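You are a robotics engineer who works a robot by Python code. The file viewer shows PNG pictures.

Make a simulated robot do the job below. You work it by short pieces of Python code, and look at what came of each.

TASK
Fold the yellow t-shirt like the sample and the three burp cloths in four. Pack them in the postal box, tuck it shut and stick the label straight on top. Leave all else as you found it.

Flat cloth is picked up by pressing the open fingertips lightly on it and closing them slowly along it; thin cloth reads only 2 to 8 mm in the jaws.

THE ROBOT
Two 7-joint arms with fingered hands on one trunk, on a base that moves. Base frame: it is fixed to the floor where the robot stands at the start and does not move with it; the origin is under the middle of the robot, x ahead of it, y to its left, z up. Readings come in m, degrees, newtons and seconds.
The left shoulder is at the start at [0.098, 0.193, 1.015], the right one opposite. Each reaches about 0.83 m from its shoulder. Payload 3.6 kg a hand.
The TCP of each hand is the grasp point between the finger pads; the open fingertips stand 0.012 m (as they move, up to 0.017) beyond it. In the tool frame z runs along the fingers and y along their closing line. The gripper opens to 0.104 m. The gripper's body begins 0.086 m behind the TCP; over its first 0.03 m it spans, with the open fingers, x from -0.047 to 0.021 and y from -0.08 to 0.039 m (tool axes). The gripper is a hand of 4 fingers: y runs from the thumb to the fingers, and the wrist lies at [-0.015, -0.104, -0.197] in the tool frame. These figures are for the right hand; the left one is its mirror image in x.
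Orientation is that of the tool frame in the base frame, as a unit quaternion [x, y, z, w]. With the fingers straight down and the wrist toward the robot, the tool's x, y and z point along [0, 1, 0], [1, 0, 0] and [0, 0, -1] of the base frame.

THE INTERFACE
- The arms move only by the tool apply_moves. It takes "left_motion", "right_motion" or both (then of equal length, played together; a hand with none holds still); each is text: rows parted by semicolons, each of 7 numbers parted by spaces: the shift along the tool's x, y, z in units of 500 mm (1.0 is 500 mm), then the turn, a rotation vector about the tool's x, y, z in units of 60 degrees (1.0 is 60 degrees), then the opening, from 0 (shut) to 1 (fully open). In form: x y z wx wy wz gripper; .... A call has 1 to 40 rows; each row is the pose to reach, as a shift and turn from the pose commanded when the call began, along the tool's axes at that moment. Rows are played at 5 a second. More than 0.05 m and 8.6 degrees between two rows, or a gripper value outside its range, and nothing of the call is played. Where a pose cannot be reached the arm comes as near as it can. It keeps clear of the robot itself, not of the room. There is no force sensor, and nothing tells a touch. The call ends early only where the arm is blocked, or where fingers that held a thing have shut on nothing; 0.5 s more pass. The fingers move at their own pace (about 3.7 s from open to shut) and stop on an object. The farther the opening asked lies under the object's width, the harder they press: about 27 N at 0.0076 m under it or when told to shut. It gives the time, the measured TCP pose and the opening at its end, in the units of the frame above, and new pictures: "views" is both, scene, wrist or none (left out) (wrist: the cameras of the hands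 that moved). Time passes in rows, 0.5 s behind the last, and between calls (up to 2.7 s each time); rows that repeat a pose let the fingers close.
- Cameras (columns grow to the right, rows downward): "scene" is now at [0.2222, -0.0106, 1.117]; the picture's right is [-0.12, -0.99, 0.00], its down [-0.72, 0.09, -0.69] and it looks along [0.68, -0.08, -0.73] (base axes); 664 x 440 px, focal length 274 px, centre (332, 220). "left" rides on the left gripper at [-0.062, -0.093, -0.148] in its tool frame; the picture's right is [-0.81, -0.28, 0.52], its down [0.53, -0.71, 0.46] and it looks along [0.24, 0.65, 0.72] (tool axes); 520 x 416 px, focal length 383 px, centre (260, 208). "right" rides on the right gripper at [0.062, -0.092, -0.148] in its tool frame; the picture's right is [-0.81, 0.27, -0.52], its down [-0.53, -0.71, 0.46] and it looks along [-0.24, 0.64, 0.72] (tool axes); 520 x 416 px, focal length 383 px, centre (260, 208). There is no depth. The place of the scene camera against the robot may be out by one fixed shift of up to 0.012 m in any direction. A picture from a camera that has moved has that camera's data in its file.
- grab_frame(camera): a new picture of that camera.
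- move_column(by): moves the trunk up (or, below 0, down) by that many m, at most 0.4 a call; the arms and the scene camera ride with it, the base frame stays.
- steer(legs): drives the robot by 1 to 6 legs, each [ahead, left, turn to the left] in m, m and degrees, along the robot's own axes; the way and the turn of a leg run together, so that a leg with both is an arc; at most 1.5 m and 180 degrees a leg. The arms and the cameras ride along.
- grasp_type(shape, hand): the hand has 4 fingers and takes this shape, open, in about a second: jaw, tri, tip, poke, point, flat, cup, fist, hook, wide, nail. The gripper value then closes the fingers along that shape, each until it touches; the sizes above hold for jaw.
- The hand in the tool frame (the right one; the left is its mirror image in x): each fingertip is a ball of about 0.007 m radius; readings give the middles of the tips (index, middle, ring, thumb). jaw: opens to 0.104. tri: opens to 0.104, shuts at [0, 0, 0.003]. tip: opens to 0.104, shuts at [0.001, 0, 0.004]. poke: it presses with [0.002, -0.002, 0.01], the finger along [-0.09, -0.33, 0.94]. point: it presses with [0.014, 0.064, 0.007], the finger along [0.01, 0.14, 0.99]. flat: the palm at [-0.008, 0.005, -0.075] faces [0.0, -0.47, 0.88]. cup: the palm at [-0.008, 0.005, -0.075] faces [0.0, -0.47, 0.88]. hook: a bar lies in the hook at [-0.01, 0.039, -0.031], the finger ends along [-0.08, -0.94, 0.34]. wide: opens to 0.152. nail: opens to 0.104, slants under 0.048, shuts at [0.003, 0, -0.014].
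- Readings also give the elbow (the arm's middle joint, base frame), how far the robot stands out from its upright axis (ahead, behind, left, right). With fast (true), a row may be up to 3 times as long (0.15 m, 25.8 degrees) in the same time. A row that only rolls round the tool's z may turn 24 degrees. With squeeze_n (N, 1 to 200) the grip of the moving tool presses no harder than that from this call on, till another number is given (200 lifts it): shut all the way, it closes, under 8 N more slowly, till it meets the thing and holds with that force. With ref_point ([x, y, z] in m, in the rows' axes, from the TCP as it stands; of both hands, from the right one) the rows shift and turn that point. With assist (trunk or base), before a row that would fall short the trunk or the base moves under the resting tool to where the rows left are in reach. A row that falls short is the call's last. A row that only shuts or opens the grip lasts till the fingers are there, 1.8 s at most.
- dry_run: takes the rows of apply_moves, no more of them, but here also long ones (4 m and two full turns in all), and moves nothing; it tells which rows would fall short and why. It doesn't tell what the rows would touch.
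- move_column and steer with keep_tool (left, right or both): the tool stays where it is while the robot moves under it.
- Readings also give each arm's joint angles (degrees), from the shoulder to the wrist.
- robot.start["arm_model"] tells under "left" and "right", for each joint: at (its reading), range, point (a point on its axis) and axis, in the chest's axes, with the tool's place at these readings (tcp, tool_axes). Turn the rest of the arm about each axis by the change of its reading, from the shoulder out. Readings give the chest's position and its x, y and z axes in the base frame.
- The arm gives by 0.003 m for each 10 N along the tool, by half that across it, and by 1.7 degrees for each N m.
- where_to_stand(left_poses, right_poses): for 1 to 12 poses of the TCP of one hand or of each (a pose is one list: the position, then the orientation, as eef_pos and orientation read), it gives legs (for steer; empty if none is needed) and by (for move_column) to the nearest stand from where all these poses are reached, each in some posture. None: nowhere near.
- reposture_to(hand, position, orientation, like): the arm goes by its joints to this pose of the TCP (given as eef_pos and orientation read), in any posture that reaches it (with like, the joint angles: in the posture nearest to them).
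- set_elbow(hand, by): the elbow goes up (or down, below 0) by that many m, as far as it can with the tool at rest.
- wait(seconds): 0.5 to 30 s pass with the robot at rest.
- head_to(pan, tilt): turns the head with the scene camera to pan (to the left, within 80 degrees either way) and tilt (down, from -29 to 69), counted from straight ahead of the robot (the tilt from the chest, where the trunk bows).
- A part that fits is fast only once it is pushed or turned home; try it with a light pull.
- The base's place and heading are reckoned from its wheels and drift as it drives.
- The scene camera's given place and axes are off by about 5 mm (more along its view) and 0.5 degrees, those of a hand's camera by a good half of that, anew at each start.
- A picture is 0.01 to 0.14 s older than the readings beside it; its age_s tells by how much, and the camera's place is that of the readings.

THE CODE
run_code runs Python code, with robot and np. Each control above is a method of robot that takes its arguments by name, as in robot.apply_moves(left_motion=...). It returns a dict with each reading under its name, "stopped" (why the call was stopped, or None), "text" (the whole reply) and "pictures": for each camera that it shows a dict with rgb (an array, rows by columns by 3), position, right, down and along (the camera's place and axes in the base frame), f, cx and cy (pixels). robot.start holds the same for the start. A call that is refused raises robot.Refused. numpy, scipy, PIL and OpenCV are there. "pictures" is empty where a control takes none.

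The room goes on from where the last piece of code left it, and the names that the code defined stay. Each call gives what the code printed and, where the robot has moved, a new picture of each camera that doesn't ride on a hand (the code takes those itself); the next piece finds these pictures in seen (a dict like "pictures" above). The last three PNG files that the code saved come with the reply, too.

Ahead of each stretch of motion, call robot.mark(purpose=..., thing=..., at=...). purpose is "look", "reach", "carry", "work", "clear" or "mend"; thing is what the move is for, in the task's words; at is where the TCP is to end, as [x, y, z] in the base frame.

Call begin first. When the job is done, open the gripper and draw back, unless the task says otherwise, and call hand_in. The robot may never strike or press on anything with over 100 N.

Request:
begin()

```text
The code runs in /workdir/runs/start0.
clock: 0.0
left_eef_pos: [0.4694, 0.1271, 1.0175]
left_orientation: [0.708, 0.706, -0.001, -0.001]
left_width: 0.1036
left_shape: jaw
left_fingertips: [[-0.0059, 0.0583, 0.0027], [0.012, 0.0595, 0.0041], [0.0282, 0.0602, -0.0002], [-0.0006, -0.0587, 0.0021]]
left_joint angles: [151.2, 48.3, -75.0, 123.1, 85.7, -99.0, 73.2]
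left_elbow: [0.304, 0.407, 1.115]
right_eef_pos: [0.4854, -0.267, 0.9605]
right_orientation: [0.707, 0.707, 0.0, 0.0]
right_width: 0.1036
right_shape: jaw
right_fingertips: [[0.0056, 0.058, 0.0033], [-0.0109, 0.0592, 0.0033], [-0.0272, 0.0596, 0.0011], [0.0004, -0.0587, 0.0015]]
right_joint angles: [113.3, 68.6, -42.8, 125.0, -104.5, 98.0, -131.9]
right_elbow: [0.231, -0.476, 1.004]
trunk travel left (down, up): [-0.242, 0.294]
robot x, y, heading: [0.0002, -0.0005, 0.0]
stands out: [0.56, 0.29, 0.48, 0.55]
chest position: [0.0819, 0.0, 1.0268]
chest axes: [[0.7969, 0.0, -0.6041], [0.0, 1.0, 0.0], [0.6041, 0.0, 0.7969]]
head pan, tilt: [-6.8, 46.8]
at 0 s; pictures: scene
```

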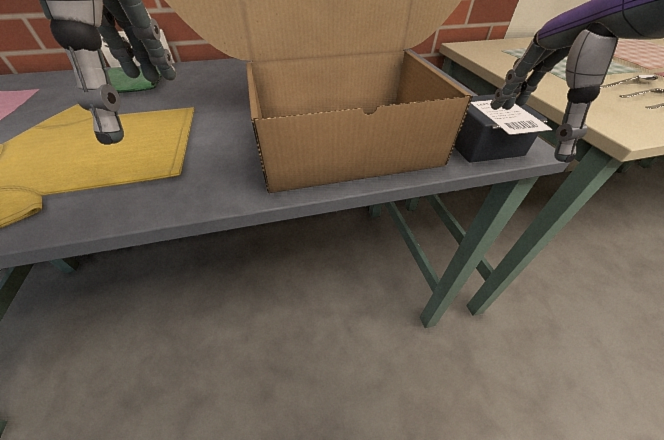

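```python
import json
from PIL import Image
print({k:(v if k not in('pictures','text') else None) for k,v in robot.start.items()})
for c in ['scene','left','right']:
    r=robot.grab_frame(camera=c)
    p=r['pictures'][c]
    print(c,{k:v for k,v in p.items() if k!='rgb'})
    Image.fromarray(p['rgb']).resize((p['rgb'].shape[1]*2,p['rgb'].shape[0]*2),Image.LANCZOS).save(f'{c}.png')
print(r['text'])
```

```text
{'stopped': None, 'text': None, 'clock': 0.0, 'left_eef_pos': [0.4694, 0.1271, 1.0175], 'left_orientation': [0.708, 0.706, -0.001, -0.001], 'left_width': 0.1036, 'left_shape': 'jaw', 'left_fingertips': [[-0.0059, 0.0583, 0.0027], [0.012, 0.0595, 0.0041], [0.0282, 0.0602, -0.0002], [-0.0006, -0.0587, 0.0021]], 'left_joint angles': [151.2, 48.3, -75.0, 123.1, 85.7, -99.0, 73.2], 'left_elbow': [0.304, 0.407, 1.115], 'right_eef_pos': [0.4854, -0.267, 0.9605], 'right_orientation': [0.707, 0.707, 0.0, 0.0], 'right_width': 0.1036, 'right_shape': 'jaw', 'right_fingertips': [[0.0056, 0.058, 0.0033], [-0.0109, 0.0592, 0.0033], [-0.0272, 0.0596, 0.0011], [0.0004, -0.0587, 0.0015]], 'right_joint angles': [113.3, 68.6, -42.8, 125.0, -104.5, 98.0, -131.9], 'right_elbow': [0.231, -0.476, 1.004], 'trunk travel left (down, up)': [-0.242, 0.294], 'robot x, y, heading': [0.0002, -0.0005, 0.0], 'stands out': [0.56, 0.29, 0.48, 0.55], 'chest position': [0.0819, 0.0, 1.0268], 'chest axes': [[0.7969, 0.0, -0.6041], [0.0, 1.0, 0.0], [0.6041, 0.0, 0.7969]], 'head pan, tilt': [-6.8, 46.8], 'pictures': None, 'arm_model': {'left': {'at': [151.16, 48.29, -75.0, 123.09, 85.67, -98.98, 73.24], 'range': [[-66.0, 170.0], [-23.0, 147.0], [-147.0, 147.0], [2.0, 144.0], [-164.0, 164.0], [-115.0, 115.0], [-172.0, 172.0]], 'point': [[0.02, 0.1246, 0.0], [0.02, 0.1926, 0.0], [0.05, 0.2625, 0.0546], [0.1237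, 0.4068, 0.2039], [0.1266, 0.3276, 0.2593], [0.1122, 0.1423, 0.3211], [0.1651, 0.1423, 0.306]], 'axis': [[0.0, -1.0, 0.0], [-0.876, 0.0, 0.4824], [-0.3209, -0.7465, -0.5828], [0.9393, -0.1722, -0.2967], [0.0737, 0.946, -0.3156], [-0.2631, -0.2868, -0.9212], [-0.9617, 0.0014, 0.2742]], 'slides': [False, False, False, False, False, False, False], 'tcp': [0.3144, 0.1271, 0.2267], 'tool_axes': [[0.0018, 1.0, 0.0012], [0.7978, -0.0022, 0.603], [0.603, -0.0001, -0.7978]]}, 'right': {'at': [113.32, 68.63, -42.84, 124.98, -104.5, 98.02, -131.93], 'range': [[-66.0, 170.0], [-23.0, 147.0], [-147.0, 147.0], [2.0, 144.0], [-164.0, 164.0], [-115.0, 115.0], [-172.0, 172.0]], 'point': [[0.02, -0.1246, 0.0], [0.02, -0.1926, 0.0], [0.0513, -0.2798, 0.0135], [0.1329, -0.4759, 0.072], [0.15, -0.4261, 0.153], [0.1592, -0.2818, 0.2851], [0.2121, -0.2819, 0.2701]], 'axis': [[0.0, -1.0, 0.0], [0.3959, 0.0, -0.9183], [0.3346, -0.9313, 0.1443], [-0.8963, -0.2672, 0.354], [0.0467, 0.7369, 0.6744], [-0.2026, 0.6681, -0.716], [0.9621, -0.0007, -0.2729]], 'slides': [False, False, False, False, False, False, False], 'tcp': [0.3616, -0.267, 0.191], 'tool_axes': [[0.0006, 1.0, -0.0003], [0.7969, -0.0003, 0.6041], [0.6041, -0.0006, -0.7969]]}}}
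scene {'position': array([ 0.2222, -0.0106,  1.117 ]), 'right': array([-0.1178, -0.993 ,  0.    ]), 'down': array([-0.7235,  0.0858, -0.685 ]), 'along': array([ 0.6802, -0.0807, -0.7286]), 'f': 274.4, 'cx': 332.0, 'cy': 220.0, 'age_s': 0.034}
left {'position': array([0.3758, 0.0652, 1.1669]), 'right': array([-0.2782, -0.8099, -0.5163]), 'down': array([-0.7123,  0.5347, -0.4547]), 'along': array([ 0.6444,  0.2413, -0.7257]), 'f': 383.0, 'cx': 260.0, 'cy': 208.0, 'age_s': 0.041}
right {'position': array([ 0.3923, -0.2046,  1.1098]), 'right': array([ 0.2742, -0.8101,  0.5183]), 'down': array([-0.714 , -0.5325, -0.4545]), 'along': array([ 0.6442, -0.2455, -0.7244]), 'f': 383.0, 'cx': 260.0, 'cy': 208.0, 'age_s': 0.032}
taken
at 0 s; pictures: scene.png, left.png, right.png
```

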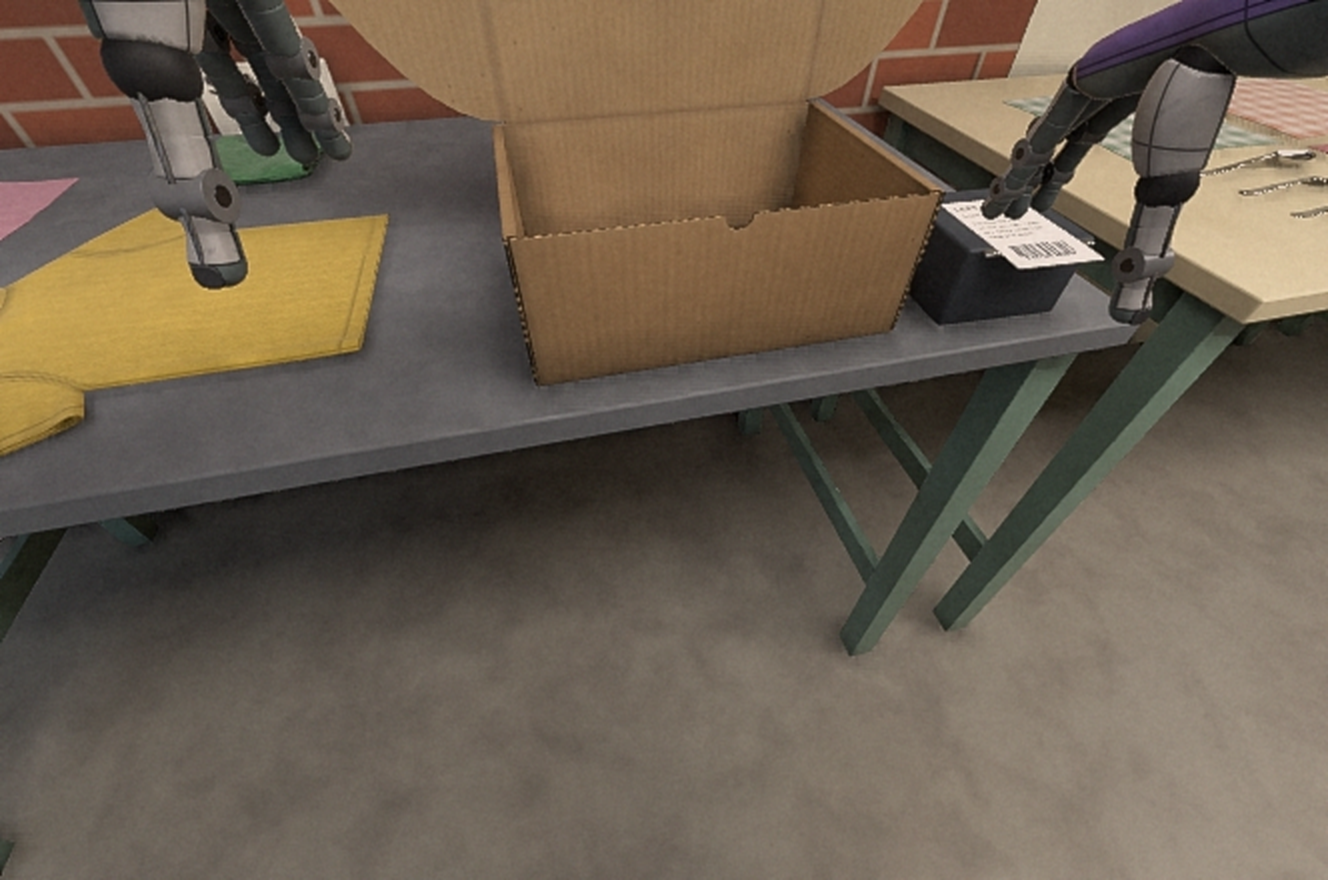

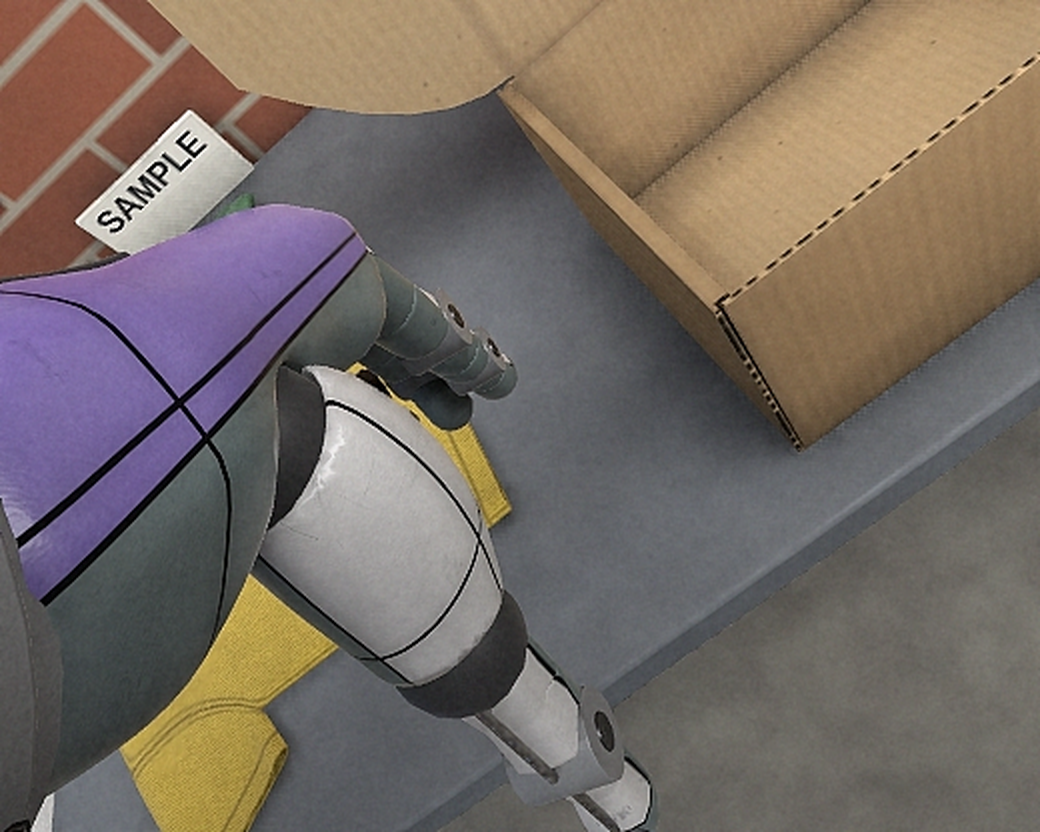

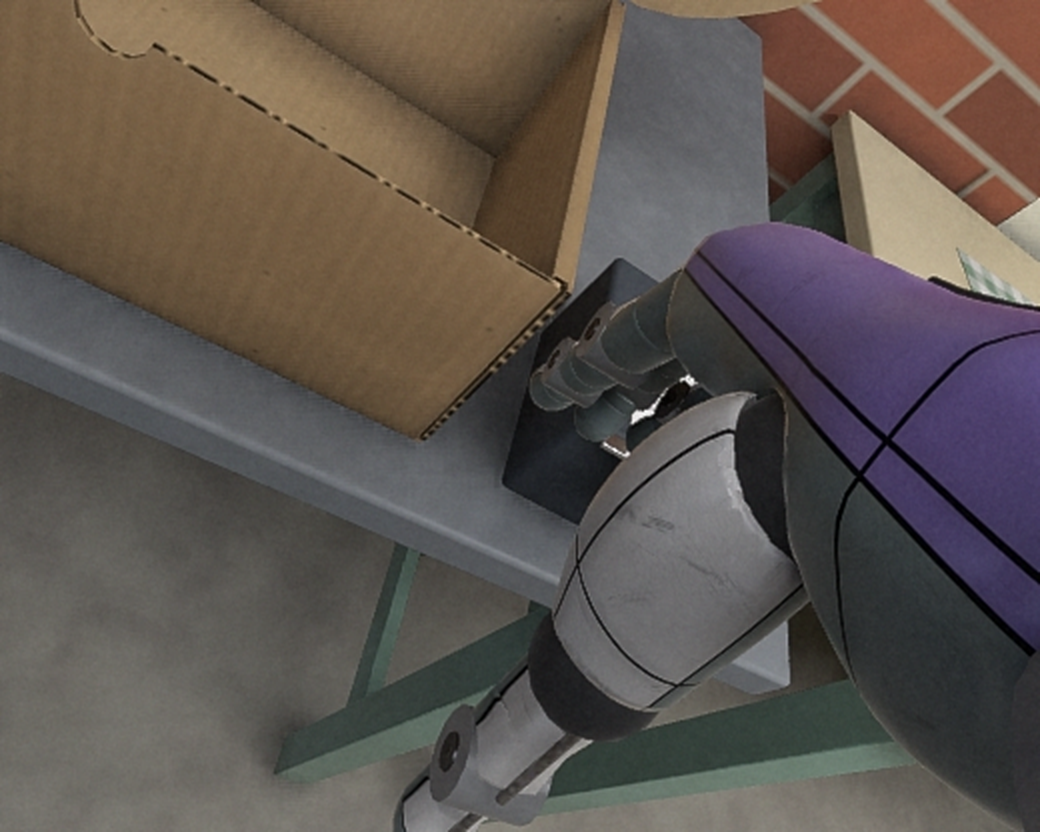

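```python
import cv2, pickle
from scipy.spatial.transform import Rotation as R, Slerp
P={}
def save(p,name,s=2):
    P[name]=p
    im=Image.fromarray(p['rgb'])
    im.resize((int(im.width*s),int(im.height*s)),Image.LANCZOS).save(f'{name}.png')
def grab(c,name,s=2):
    p=robot.grab_frame(camera=c)['pictures'][c]
    if s: save(p,name,s)
    else: P[name]=p
    return p
def ray(p,u,v):
    if isinstance(p,str): p=P[p]
    d=np.array(p['along'])+np.array(p['right'])*(u-p['cx'])/p['f']+np.array(p['down'])*(v-p['cy'])/p['f']
    return np.array(p['position']),d/np.linalg.norm(d)
def onz(p,u,v,z):
    o,d=ray(p,u,v); return o+d*(z-o[2])/d[2]
def proj(p,X):
    if isinstance(p,str): p=P[p]
    d=np.asarray(X,float)-np.array(p['position'])
    a=d@np.array(p['along'])
    return np.stack([p['cx']+p['f']*(d@np.array(p['right']))/a,p['cy']+p['f']*(d@np.array(p['down']))/a],-1)
def tri(*obs):
    A=np.zeros((3,3));b=np.zeros(3);rs=[]
    for p,u,v in obs:
        o,d=ray(p,u,v);M=np.eye(3)-np.outer(d,d);A+=M;b+=M@o;rs.append((o,M))
    X=np.linalg.solve(A,b)
    return X,[round(float(np.linalg.norm(M@(X-o))),4) for o,M in rs]
for c in ['scene','left','right']: grab(c,c+'0',0)
np.set_printoptions(precision=4,suppress=True)
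robot.mark(purpose='look',thing='yellow t-shirt, sample and burp cloths',at=[0.4694,0.1271,1.0175])
r=robot.head_to(pan=42,tilt=36); save(r['pictures']['scene'],'s1')
print(r['text'])
```

```text
clock: 1.6
left_eef_pos: [0.4694, 0.1271, 1.0175]
left_orientation: [0.708, 0.706, -0.001, -0.001]
left_width: 0.1036
left_shape: jaw
left_fingertips: [[-0.0059, 0.0583, 0.0027], [0.012, 0.0595, 0.0041], [0.0282, 0.0602, -0.0002], [-0.0006, -0.0587, 0.0021]]
left_joint angles: [151.2, 48.3, -75.0, 123.1, 85.7, -99.0, 73.2]
left_elbow: [0.304, 0.407, 1.115]
right_eef_pos: [0.4854, -0.267, 0.9605]
right_orientation: [0.707, 0.707, 0.0, 0.0]
right_width: 0.1036
right_shape: jaw
right_fingertips: [[0.0056, 0.058, 0.0033], [-0.0109, 0.0592, 0.0033], [-0.0272, 0.0596, 0.0011], [0.0004, -0.0587, 0.0015]]
right_joint angles: [113.3, 68.6, -42.8, 125.0, -104.5, 98.0, -131.9]
right_elbow: [0.231, -0.476, 1.004]
trunk travel left (down, up): [-0.242, 0.294]
robot x, y, heading: [0.0002, -0.0005, 0.0]
stands out: [0.56, 0.29, 0.48, 0.55]
chest position: [0.0819, 0.0, 1.0268]
chest axes: [[0.7969, 0.0, -0.6041], [0.0, 1.0, 0.0], [0.6041, 0.0, 0.7969]]
head pan, tilt: [42.0, 36.0]
at 2 s; pictures: scene, s1.png
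```

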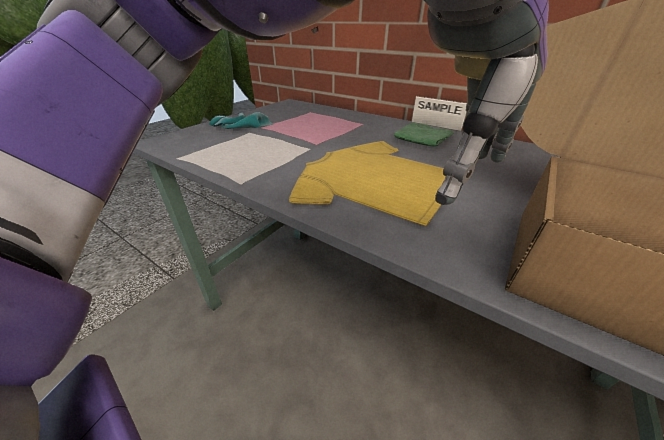

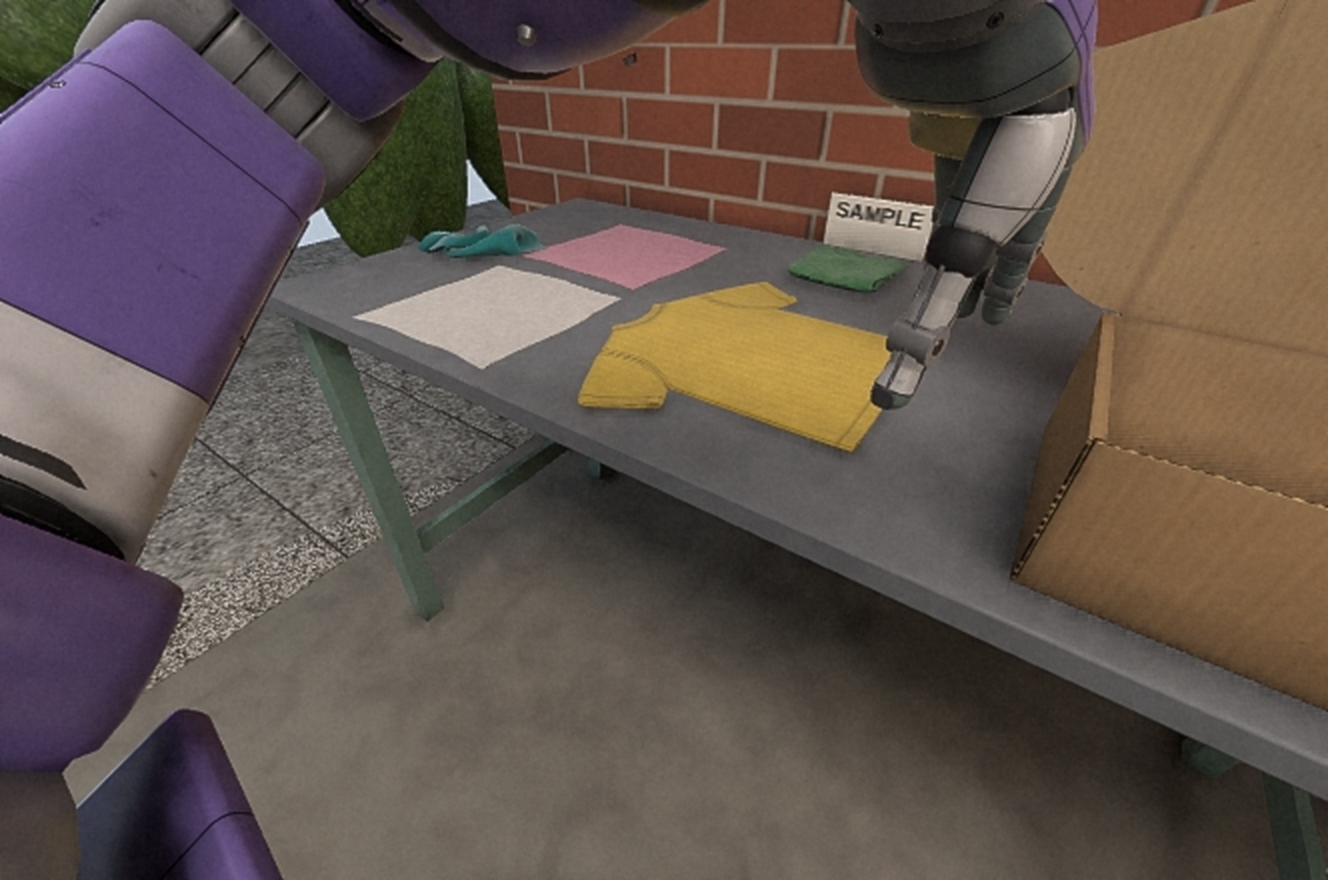

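```python
def crop(name,u0,v0,u1,v1,s=6,out=None,grid=20,pts=None):
    im=Image.fromarray(P[name]['rgb']).crop((u0,v0,u1,v1)).resize(((u1-u0)*s,(v1-v0)*s),Image.BICUBIC)
    a=np.array(im)
    if grid:
        for u in range((u0//grid+1)*grid,u1,grid):
            x=int((u-u0+.5)*s); cv2.line(a,(x,0),(x,8),(255,255,0),1); cv2.putText(a,str(u),(x-10,20),0,0.35,(255,255,0),1)
        for v in range((v0//grid+1)*grid,v1,grid):
            y=int((v-v0+.5)*s); cv2.line(a,(0,y),(8,y),(255,255,0),1); cv2.putText(a,str(v),(10,y+4),0,0.35,(255,255,0),1)
    if pts is not None:
        for X in pts:
            u,v=proj(name,X); cv2.circle(a,(int((u-u0+.5)*s),int((v-v0+.5)*s)),3,(255,0,0),-1)
    Image.fromarray(a).save(out or f'{name}_c.png')
print('FL bottom',tri(('scene0',268.5,192.3),('left0',400.5,225),('s1',506.5,289.5)))
print('FR bottom',tri(('scene0',446.5,165.5),('right0',211.5,220)))
print('FL top',tri(('scene0',254.5,119),('left0',359.5,152),('s1',548,219.5)))
print('FR top',tri(('scene0',471,96),('right0',285,146)))
print('BL top',tri(('scene0',247.5,61.5),('left0',250,45),('s1',551,156)))
print('hem corner',tri(('scene0',180,175.5),('left0',255.5,255.5),('s1',426,225)))
print('armpit',tri(('scene0',42,195),('left0',132,354),('s1',334,194.5)))
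crop('s1',170,80,480,240,4)
```

```text
FL bottom (array([0.5621, 0.0531, 0.8278]), [0.0028, 0.0011, 0.0019])
FR bottom (array([ 0.5983, -0.26  ,  0.8287]), [0.0008, 0.0008])
FL top (array([0.5629, 0.0512, 0.9497]), [0.0035, 0.0018, 0.0022])
FR top (array([ 0.5975, -0.2591,  0.9492]), [0.0021, 0.0021])
BL top (array([0.7796, 0.0804, 0.9503]), [0.0054, 0.0025, 0.005])
hem corner (array([0.6198, 0.2034, 0.8312]), [0.0036, 0.0018, 0.004])
armpit (array([0.5941, 0.4037, 0.8288]), [0.0032, 0.0038, 0.0048])
at 2 s; pictures: s1_c.png
```

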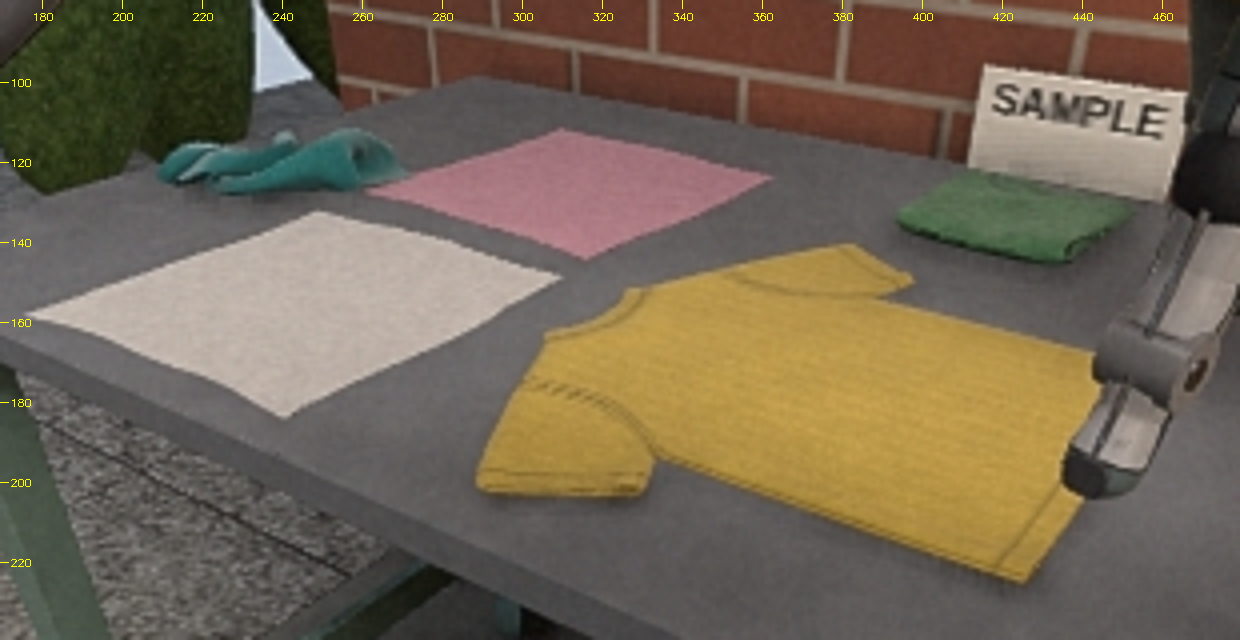

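```python
ZT=0.828
def top(name,x0,x1,y0,y1,z=None,res=0.001,out=None,grid=0.05,pts=None,ret=False,T=None):
    # top view: up = +x, left = +y
    z=ZT if z is None else z
    xs=np.arange(x1,x0,-res); ys=np.arange(y1,y0,-res)
    X,Y=np.meshgrid(xs,ys,indexing='ij')
    Q=np.stack([X,Y,np.full_like(X,z)],-1)
    uv=proj(name,Q).astype(np.float32)
    p=P[name]; beh=((Q-p['position'])@p['along'])<0.01
    a=cv2.remap(np.ascontiguousarray(p['rgb']),uv[...,0],uv[...,1],cv2.INTER_CUBIC); a[beh]=0
    if ret: return a,xs,ys
    if grid:
        b=a.copy()
        for x in np.arange(np.ceil(x0/grid)*grid,x1,grid):
            r=int(round((x1-x)/res)); cv2.line(b,(0,r),(a.shape[1],r),(0,255,255),1)
        for y in np.arange(np.ceil(y0/grid)*grid,y1,grid):
            c=int(round((y1-y)/res)); cv2.line(b,(c,0),(c,a.shape[0]),(0,255,255),1)
        a=cv2.addWeighted(a,0.8,b,0.2,0)
        for x in np.arange(np.ceil(x0/grid)*grid,x1,grid):
            r=int(round((x1-x)/res)); cv2.putText(a,f'{x:.2f}',(2,r-2),0,0.4,(255,255,0),1)
        for y in np.arange(np.ceil(y0/grid)*grid,y1,grid):
            c=int(round((y1-y)/res)); cv2.putText(a,f'{y:.2f}',(c+2,12),0,0.4,(255,255,0),1)
    if pts is not None:
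        for q in pts: cv2.circle(a,(int(round((y1-q[1])/res)),int(round((x1-q[0])/res))),3,(255,0,0),-1)
    Image.fromarray(a).save(out or f'{name}_t.png')
top('s1',0.35,1.25,-0.05,1.35)
top('scene0',0.35,1.25,-0.65,0.65)
```

```text
at 2 s; pictures: s1_t.png, scene0_t.png
```

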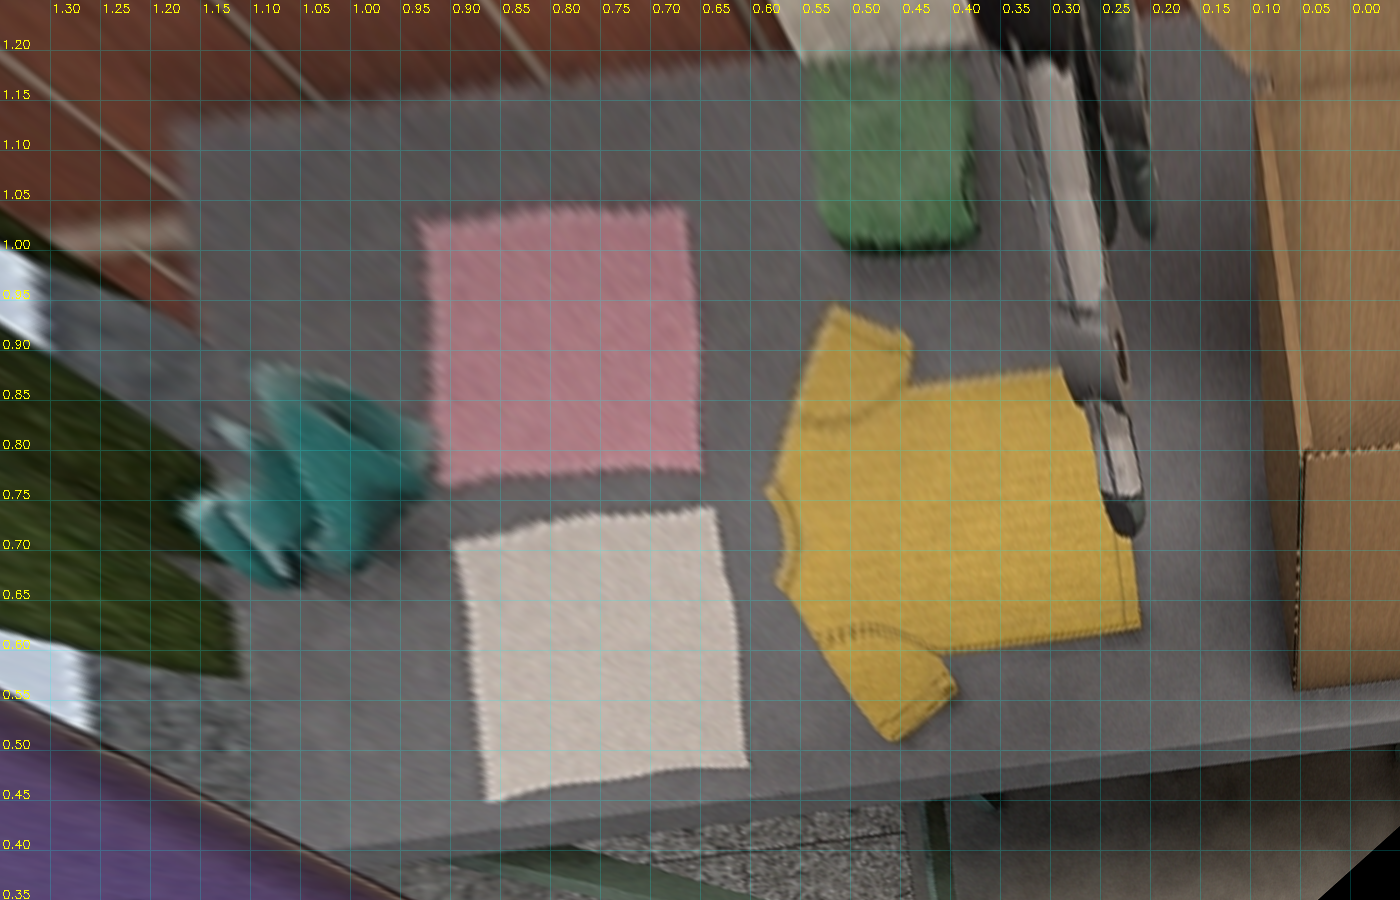

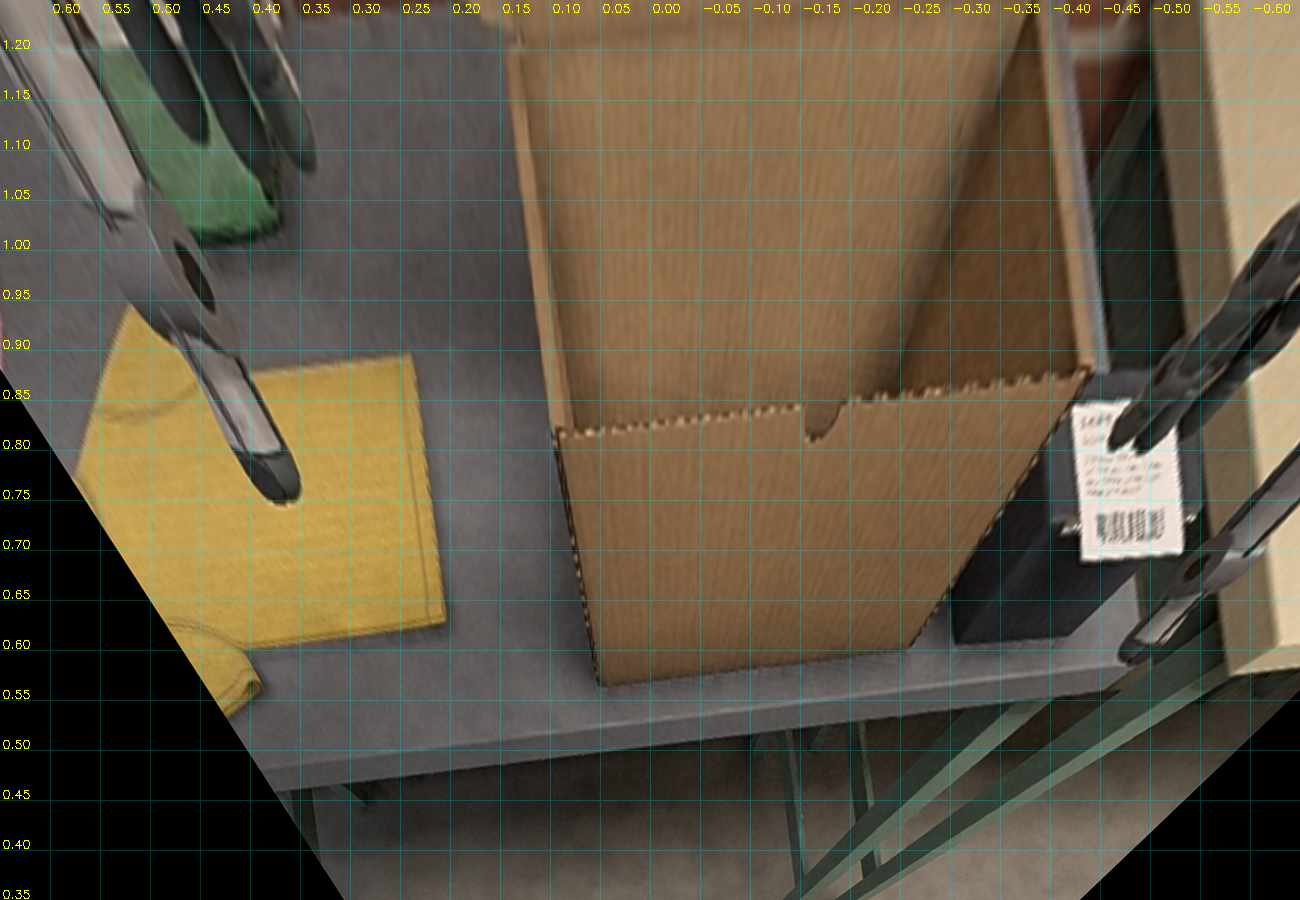

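```python
def Rdown(yaw,tilt=0,roll=0):
    # fingers down; yaw: direction of tool y (thumb->fingers) in base; tilt: tool z leans toward +tool y
    base=R.from_matrix(np.array([[0,1,0],[1,0,0],[0,0,-1]]).T)
    return R.from_euler('z',yaw,degrees=True)*base*R.from_euler('x',-tilt,degrees=True)*R.from_euler('y',roll,degrees=True)
def pose(p,r): return [float(x) for x in p]+[float(x) for x in r.as_quat()]
a=7.3
L=[pose([0.90,0.50,0.84],Rdown(a)),pose([0.58,0.48,0.84],Rdown(a)),pose([0.72,0.5,0.95],Rdown(a))]
Rr=[pose([0.88,0.26,0.84],Rdown(a)),pose([0.63,0.23,0.84],Rdown(a)),pose([0.72,0.25,0.95],Rdown(a))]
r=robot.where_to_stand(left_poses=L,right_poses=Rr); print(r['text'])
print(Rdown(0,20).as_matrix())
crop('s1',380,105,470,160,12,grid=10)
```

```text
legs: [[0.375, 0.0, 0.0], [0.0, 0.0, 15.0]]
by: 0.1
[[ 0.      0.9397  0.342 ]
 [ 1.      0.      0.    ]
 [ 0.      0.342  -0.9397]]
at 2 s; pictures: scene, s1_c.png
```

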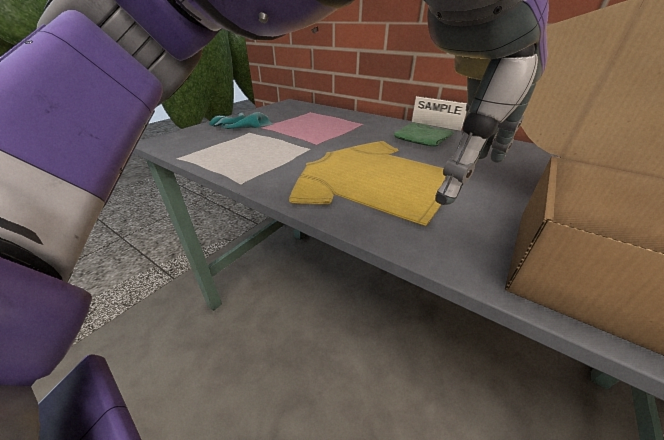

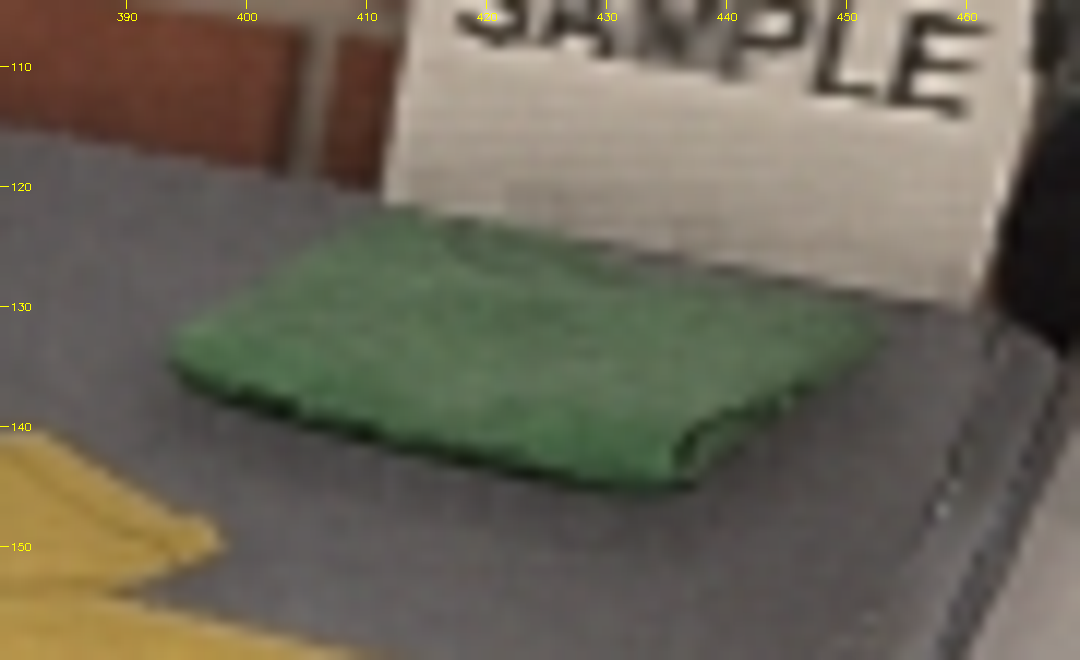

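```python
S={}
def upd(r):
    for k,v in r.items():
        if k not in('pictures','text'): S[k]=v
    return r
def st():
    for k in ['clock','stopped','left_eef_pos','left_orientation','left_width','left_joint angles','left_elbow','right_eef_pos','right_orientation','right_width','right_joint angles','right_elbow','robot x, y, heading','chest position','trunk travel left (down, up)','stands out']:
        print(k,S.get(k))
robot.mark(purpose='reach',thing='yellow t-shirt',at=[0.4694,0.1271,1.2175])
r=upd(robot.move_column(by=0.2)); print(r['text'])
grab('scene','s2')
```

```text
clock: 4.6
left_eef_pos: [0.4695, 0.1273, 1.2166]
left_orientation: [0.708, 0.706, -0.002, 0.001]
left_width: 0.1036
left_shape: jaw
left_fingertips: [[-0.0059, 0.0583, 0.0027], [0.012, 0.0595, 0.0041], [0.0282, 0.0602, -0.0002], [-0.0006, -0.0587, 0.0021]]
left_joint angles: [117.3, 39.2, -52.1, 115.6, 71.8, -113.1, 64.0]
left_elbow: [0.315, 0.372, 1.244]
right_eef_pos: [0.4859, -0.2668, 1.1596]
right_orientation: [0.707, 0.707, 0.001, 0.002]
right_width: 0.1036
right_shape: jaw
right_fingertips: [[0.0056, 0.058, 0.0033], [-0.0109, 0.0592, 0.0033], [-0.0272, 0.0596, 0.0011], [0.0004, -0.0587, 0.0015]]
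right_joint angles: [99.0, 62.0, -41.6, 117.2, -109.8, 99.5, -136.3]
right_elbow: [0.224, -0.459, 1.19]
trunk travel left (down, up): [-0.442, 0.094]
robot x, y, heading: [0.0003, -0.0005, 0.0]
stands out: [0.56, 0.26, 0.45, 0.54]
chest position: [0.0417, 0.0, 1.22]
chest axes: [[0.9124, 0.0, -0.4093], [0.0, 1.0, 0.0], [0.4093, 0.0, 0.9124]]
head pan, tilt: [42.0, 36.0]
at 5 s; pictures: scene, s2.png
```

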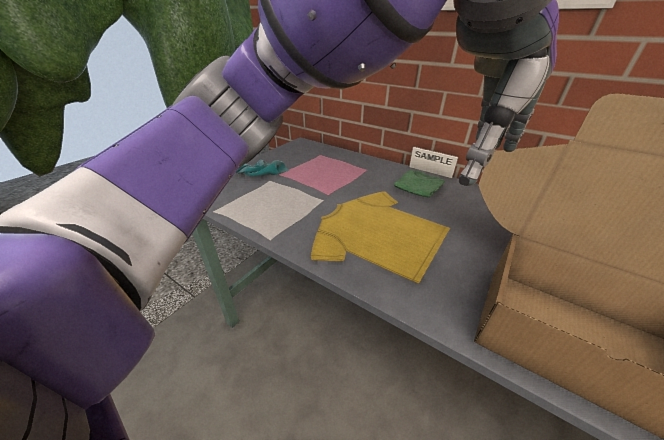

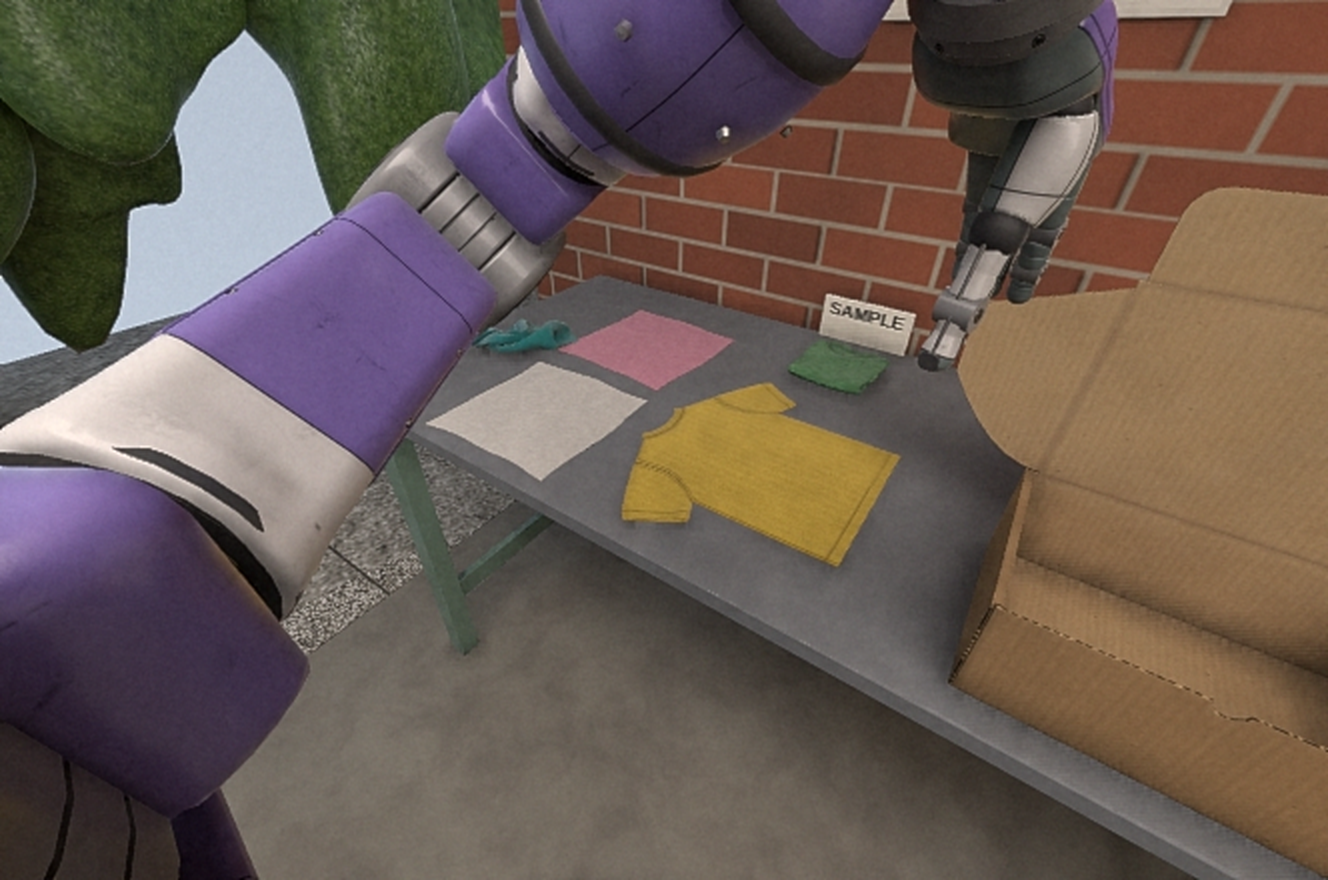

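```python
from scipy.optimize import least_squares
AM=robot.start['arm_model']
def fk(h,q,full=False):
    m=AM[h]; Rm=np.eye(3); t=np.zeros(3); pts=[]
    for i in range(7):
        ax=np.array(m['axis'][i]); ax=ax/np.linalg.norm(ax); p=np.array(m['point'][i])
        pts.append(Rm@p+t)
        Ri=R.from_rotvec(ax*np.radians(q[i]-m['at'][i])).as_matrix()
        t=Rm@(p-Ri@p)+t; Rm=Rm@Ri
    pos=Rm@np.array(m['tcp'])+t; Rt=Rm@np.array(m['tool_axes']).T
    return (pos,Rt,pts) if full else (pos,Rt)
def chest(): return np.array(S['chest position']),np.array(S['chest axes']).T
def ik(h,p,r,q0,ch=None,w=0.0005):
    c,C=ch or chest()
    pl=C.T@(np.asarray(p)-c); Rl=C.T@r.as_matrix()
    rg=np.array(AM[h]['range']); lo=rg[:,0]+2; hi=rg[:,1]-2
    q0=np.clip(np.array(q0,float),lo+.01,hi-.01)
    def f(q):
        pp,Rt=fk(h,q)
        return np.r_[pp-pl,0.3*R.from_matrix(Rt@Rl.T).as_rotvec(),w*np.radians(q-q0)]
    s=least_squares(f,q0,bounds=(lo,hi),x_scale=50,max_nfev=60)
    return s.x,np.linalg.norm(s.fun[:6])
for h in['left','right']:
    p,Rt,pts=fk(h,S[h+'_joint angles'],True); c,C=chest()
    print(c+C@p,S[h+'_eef_pos']); print(np.array([c+C@x for x in pts]))
grab('left','left2');grab('right','right2')
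top('s2',0.35,1.25,-0.05,1.35)
print('FL bottom',tri(('scene0',268.5,192.3),('left0',400.5,225),('s1',506.5,289.5),('s2',475,341)))
print('hem corner',tri(('scene0',180,175.5),('left0',255.5,255.5),('s1',426,225),('s2',419.5,283)))
```

```text
[0.4698 0.1274 1.2169] [0.4695, 0.1273, 1.2166]
[[0.0599 0.1246 1.2118]
 [0.0599 0.1926 1.2118]
 [0.1324 0.2518 1.2158]
 [0.3149 0.372  1.2437]
 [0.3489 0.3049 1.3045]
 [0.3655 0.1434 1.4141]
 [0.3985 0.1432 1.3701]]
[ 0.4857 -0.267   1.1593] [0.4859, -0.2668, 1.1596]
[[ 0.0599 -0.1246  1.2118]
 [ 0.0599 -0.1926  1.2118]
 [ 0.1023 -0.2753  1.2003]
 [ 0.2236 -0.459   1.1901]
 [ 0.2887 -0.415   1.2463]
 [ 0.3808 -0.2817  1.3563]
 [ 0.414  -0.2818  1.3125]]
FL bottom (array([0.563 , 0.0539, 0.827 ]), [0.0034, 0.0015, 0.0011, 0.0024])
hem corner (array([0.6231, 0.2056, 0.8285]), [0.004, 0.0031, 0.003, 0.0021])
at 5 s; pictures: left2.png, right2.png, s2_t.png
```

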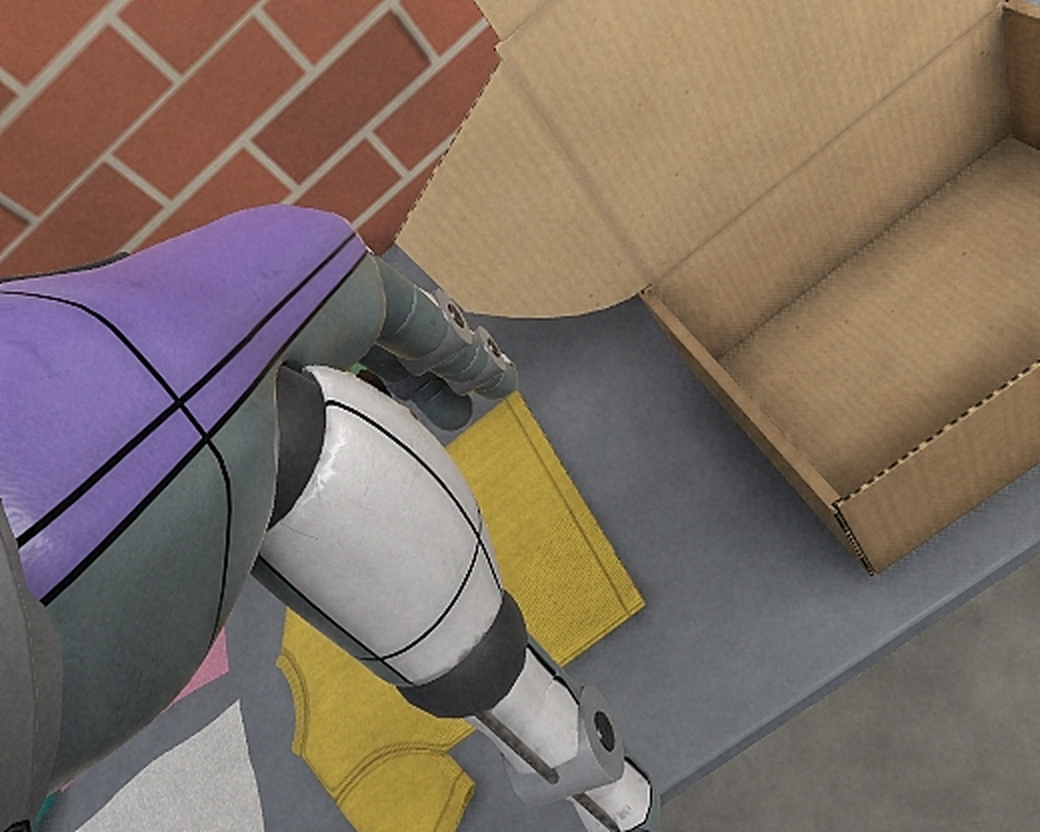

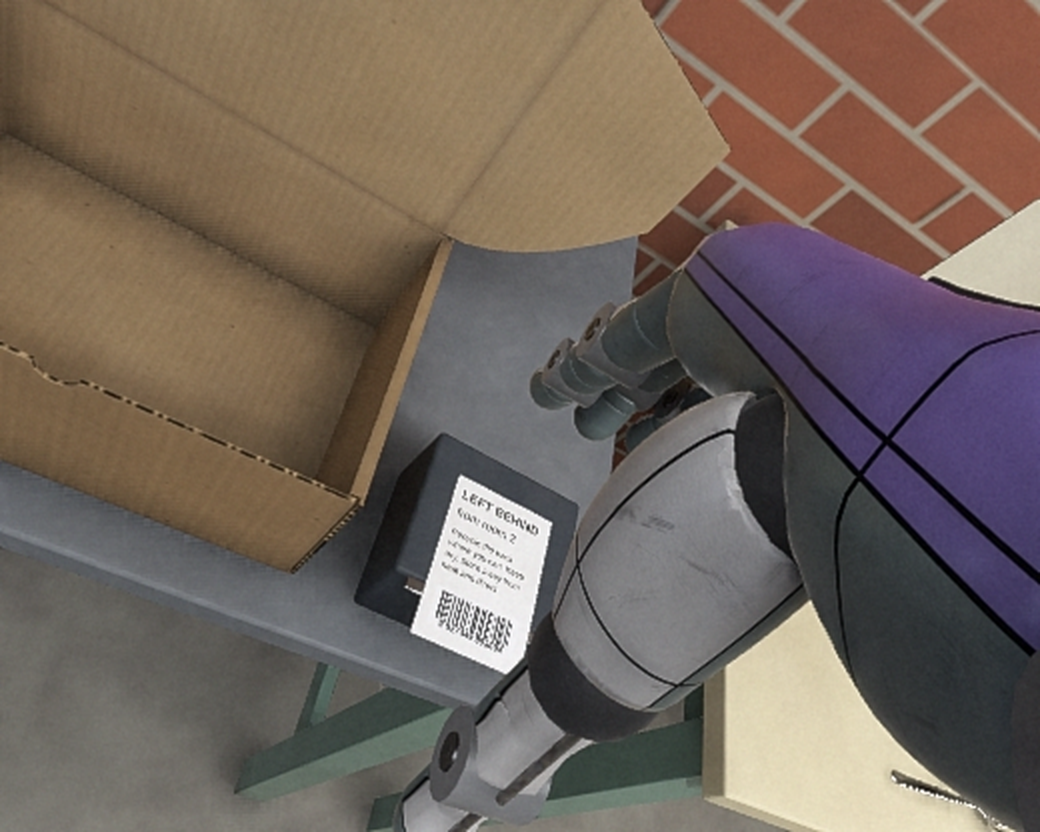

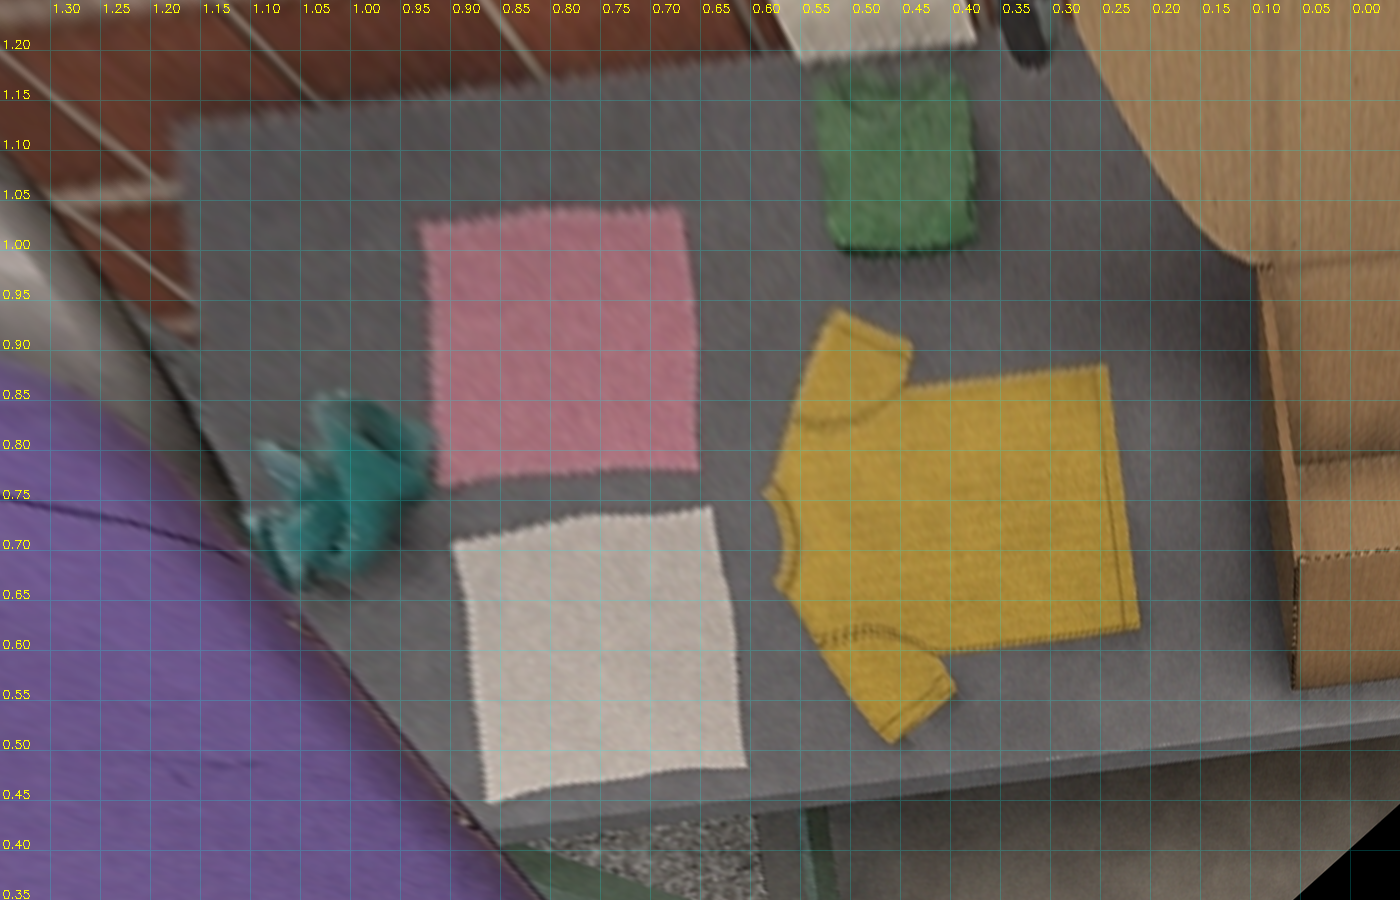

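```python
robot.mark(purpose='look',thing='table edge and yellow t-shirt',at=S['left_eef_pos'])
r=upd(robot.head_to(pan=0,tilt=66)); save(r['pictures']['scene'],'s3')
print({k:v for k,v in P['s3'].items() if k!='rgb'})
```

```text
{'position': array([ 0.1454, -0.    ,  1.294 ]), 'right': array([-0.0013, -1.    ,  0.    ]), 'down': array([-0.9131,  0.0012, -0.4077]), 'along': array([ 0.4077, -0.0005, -0.9131]), 'f': 274.4, 'cx': 332.0, 'cy': 220.0, 'age_s': 0.026}
at 6 s; pictures: scene, s3.png
```

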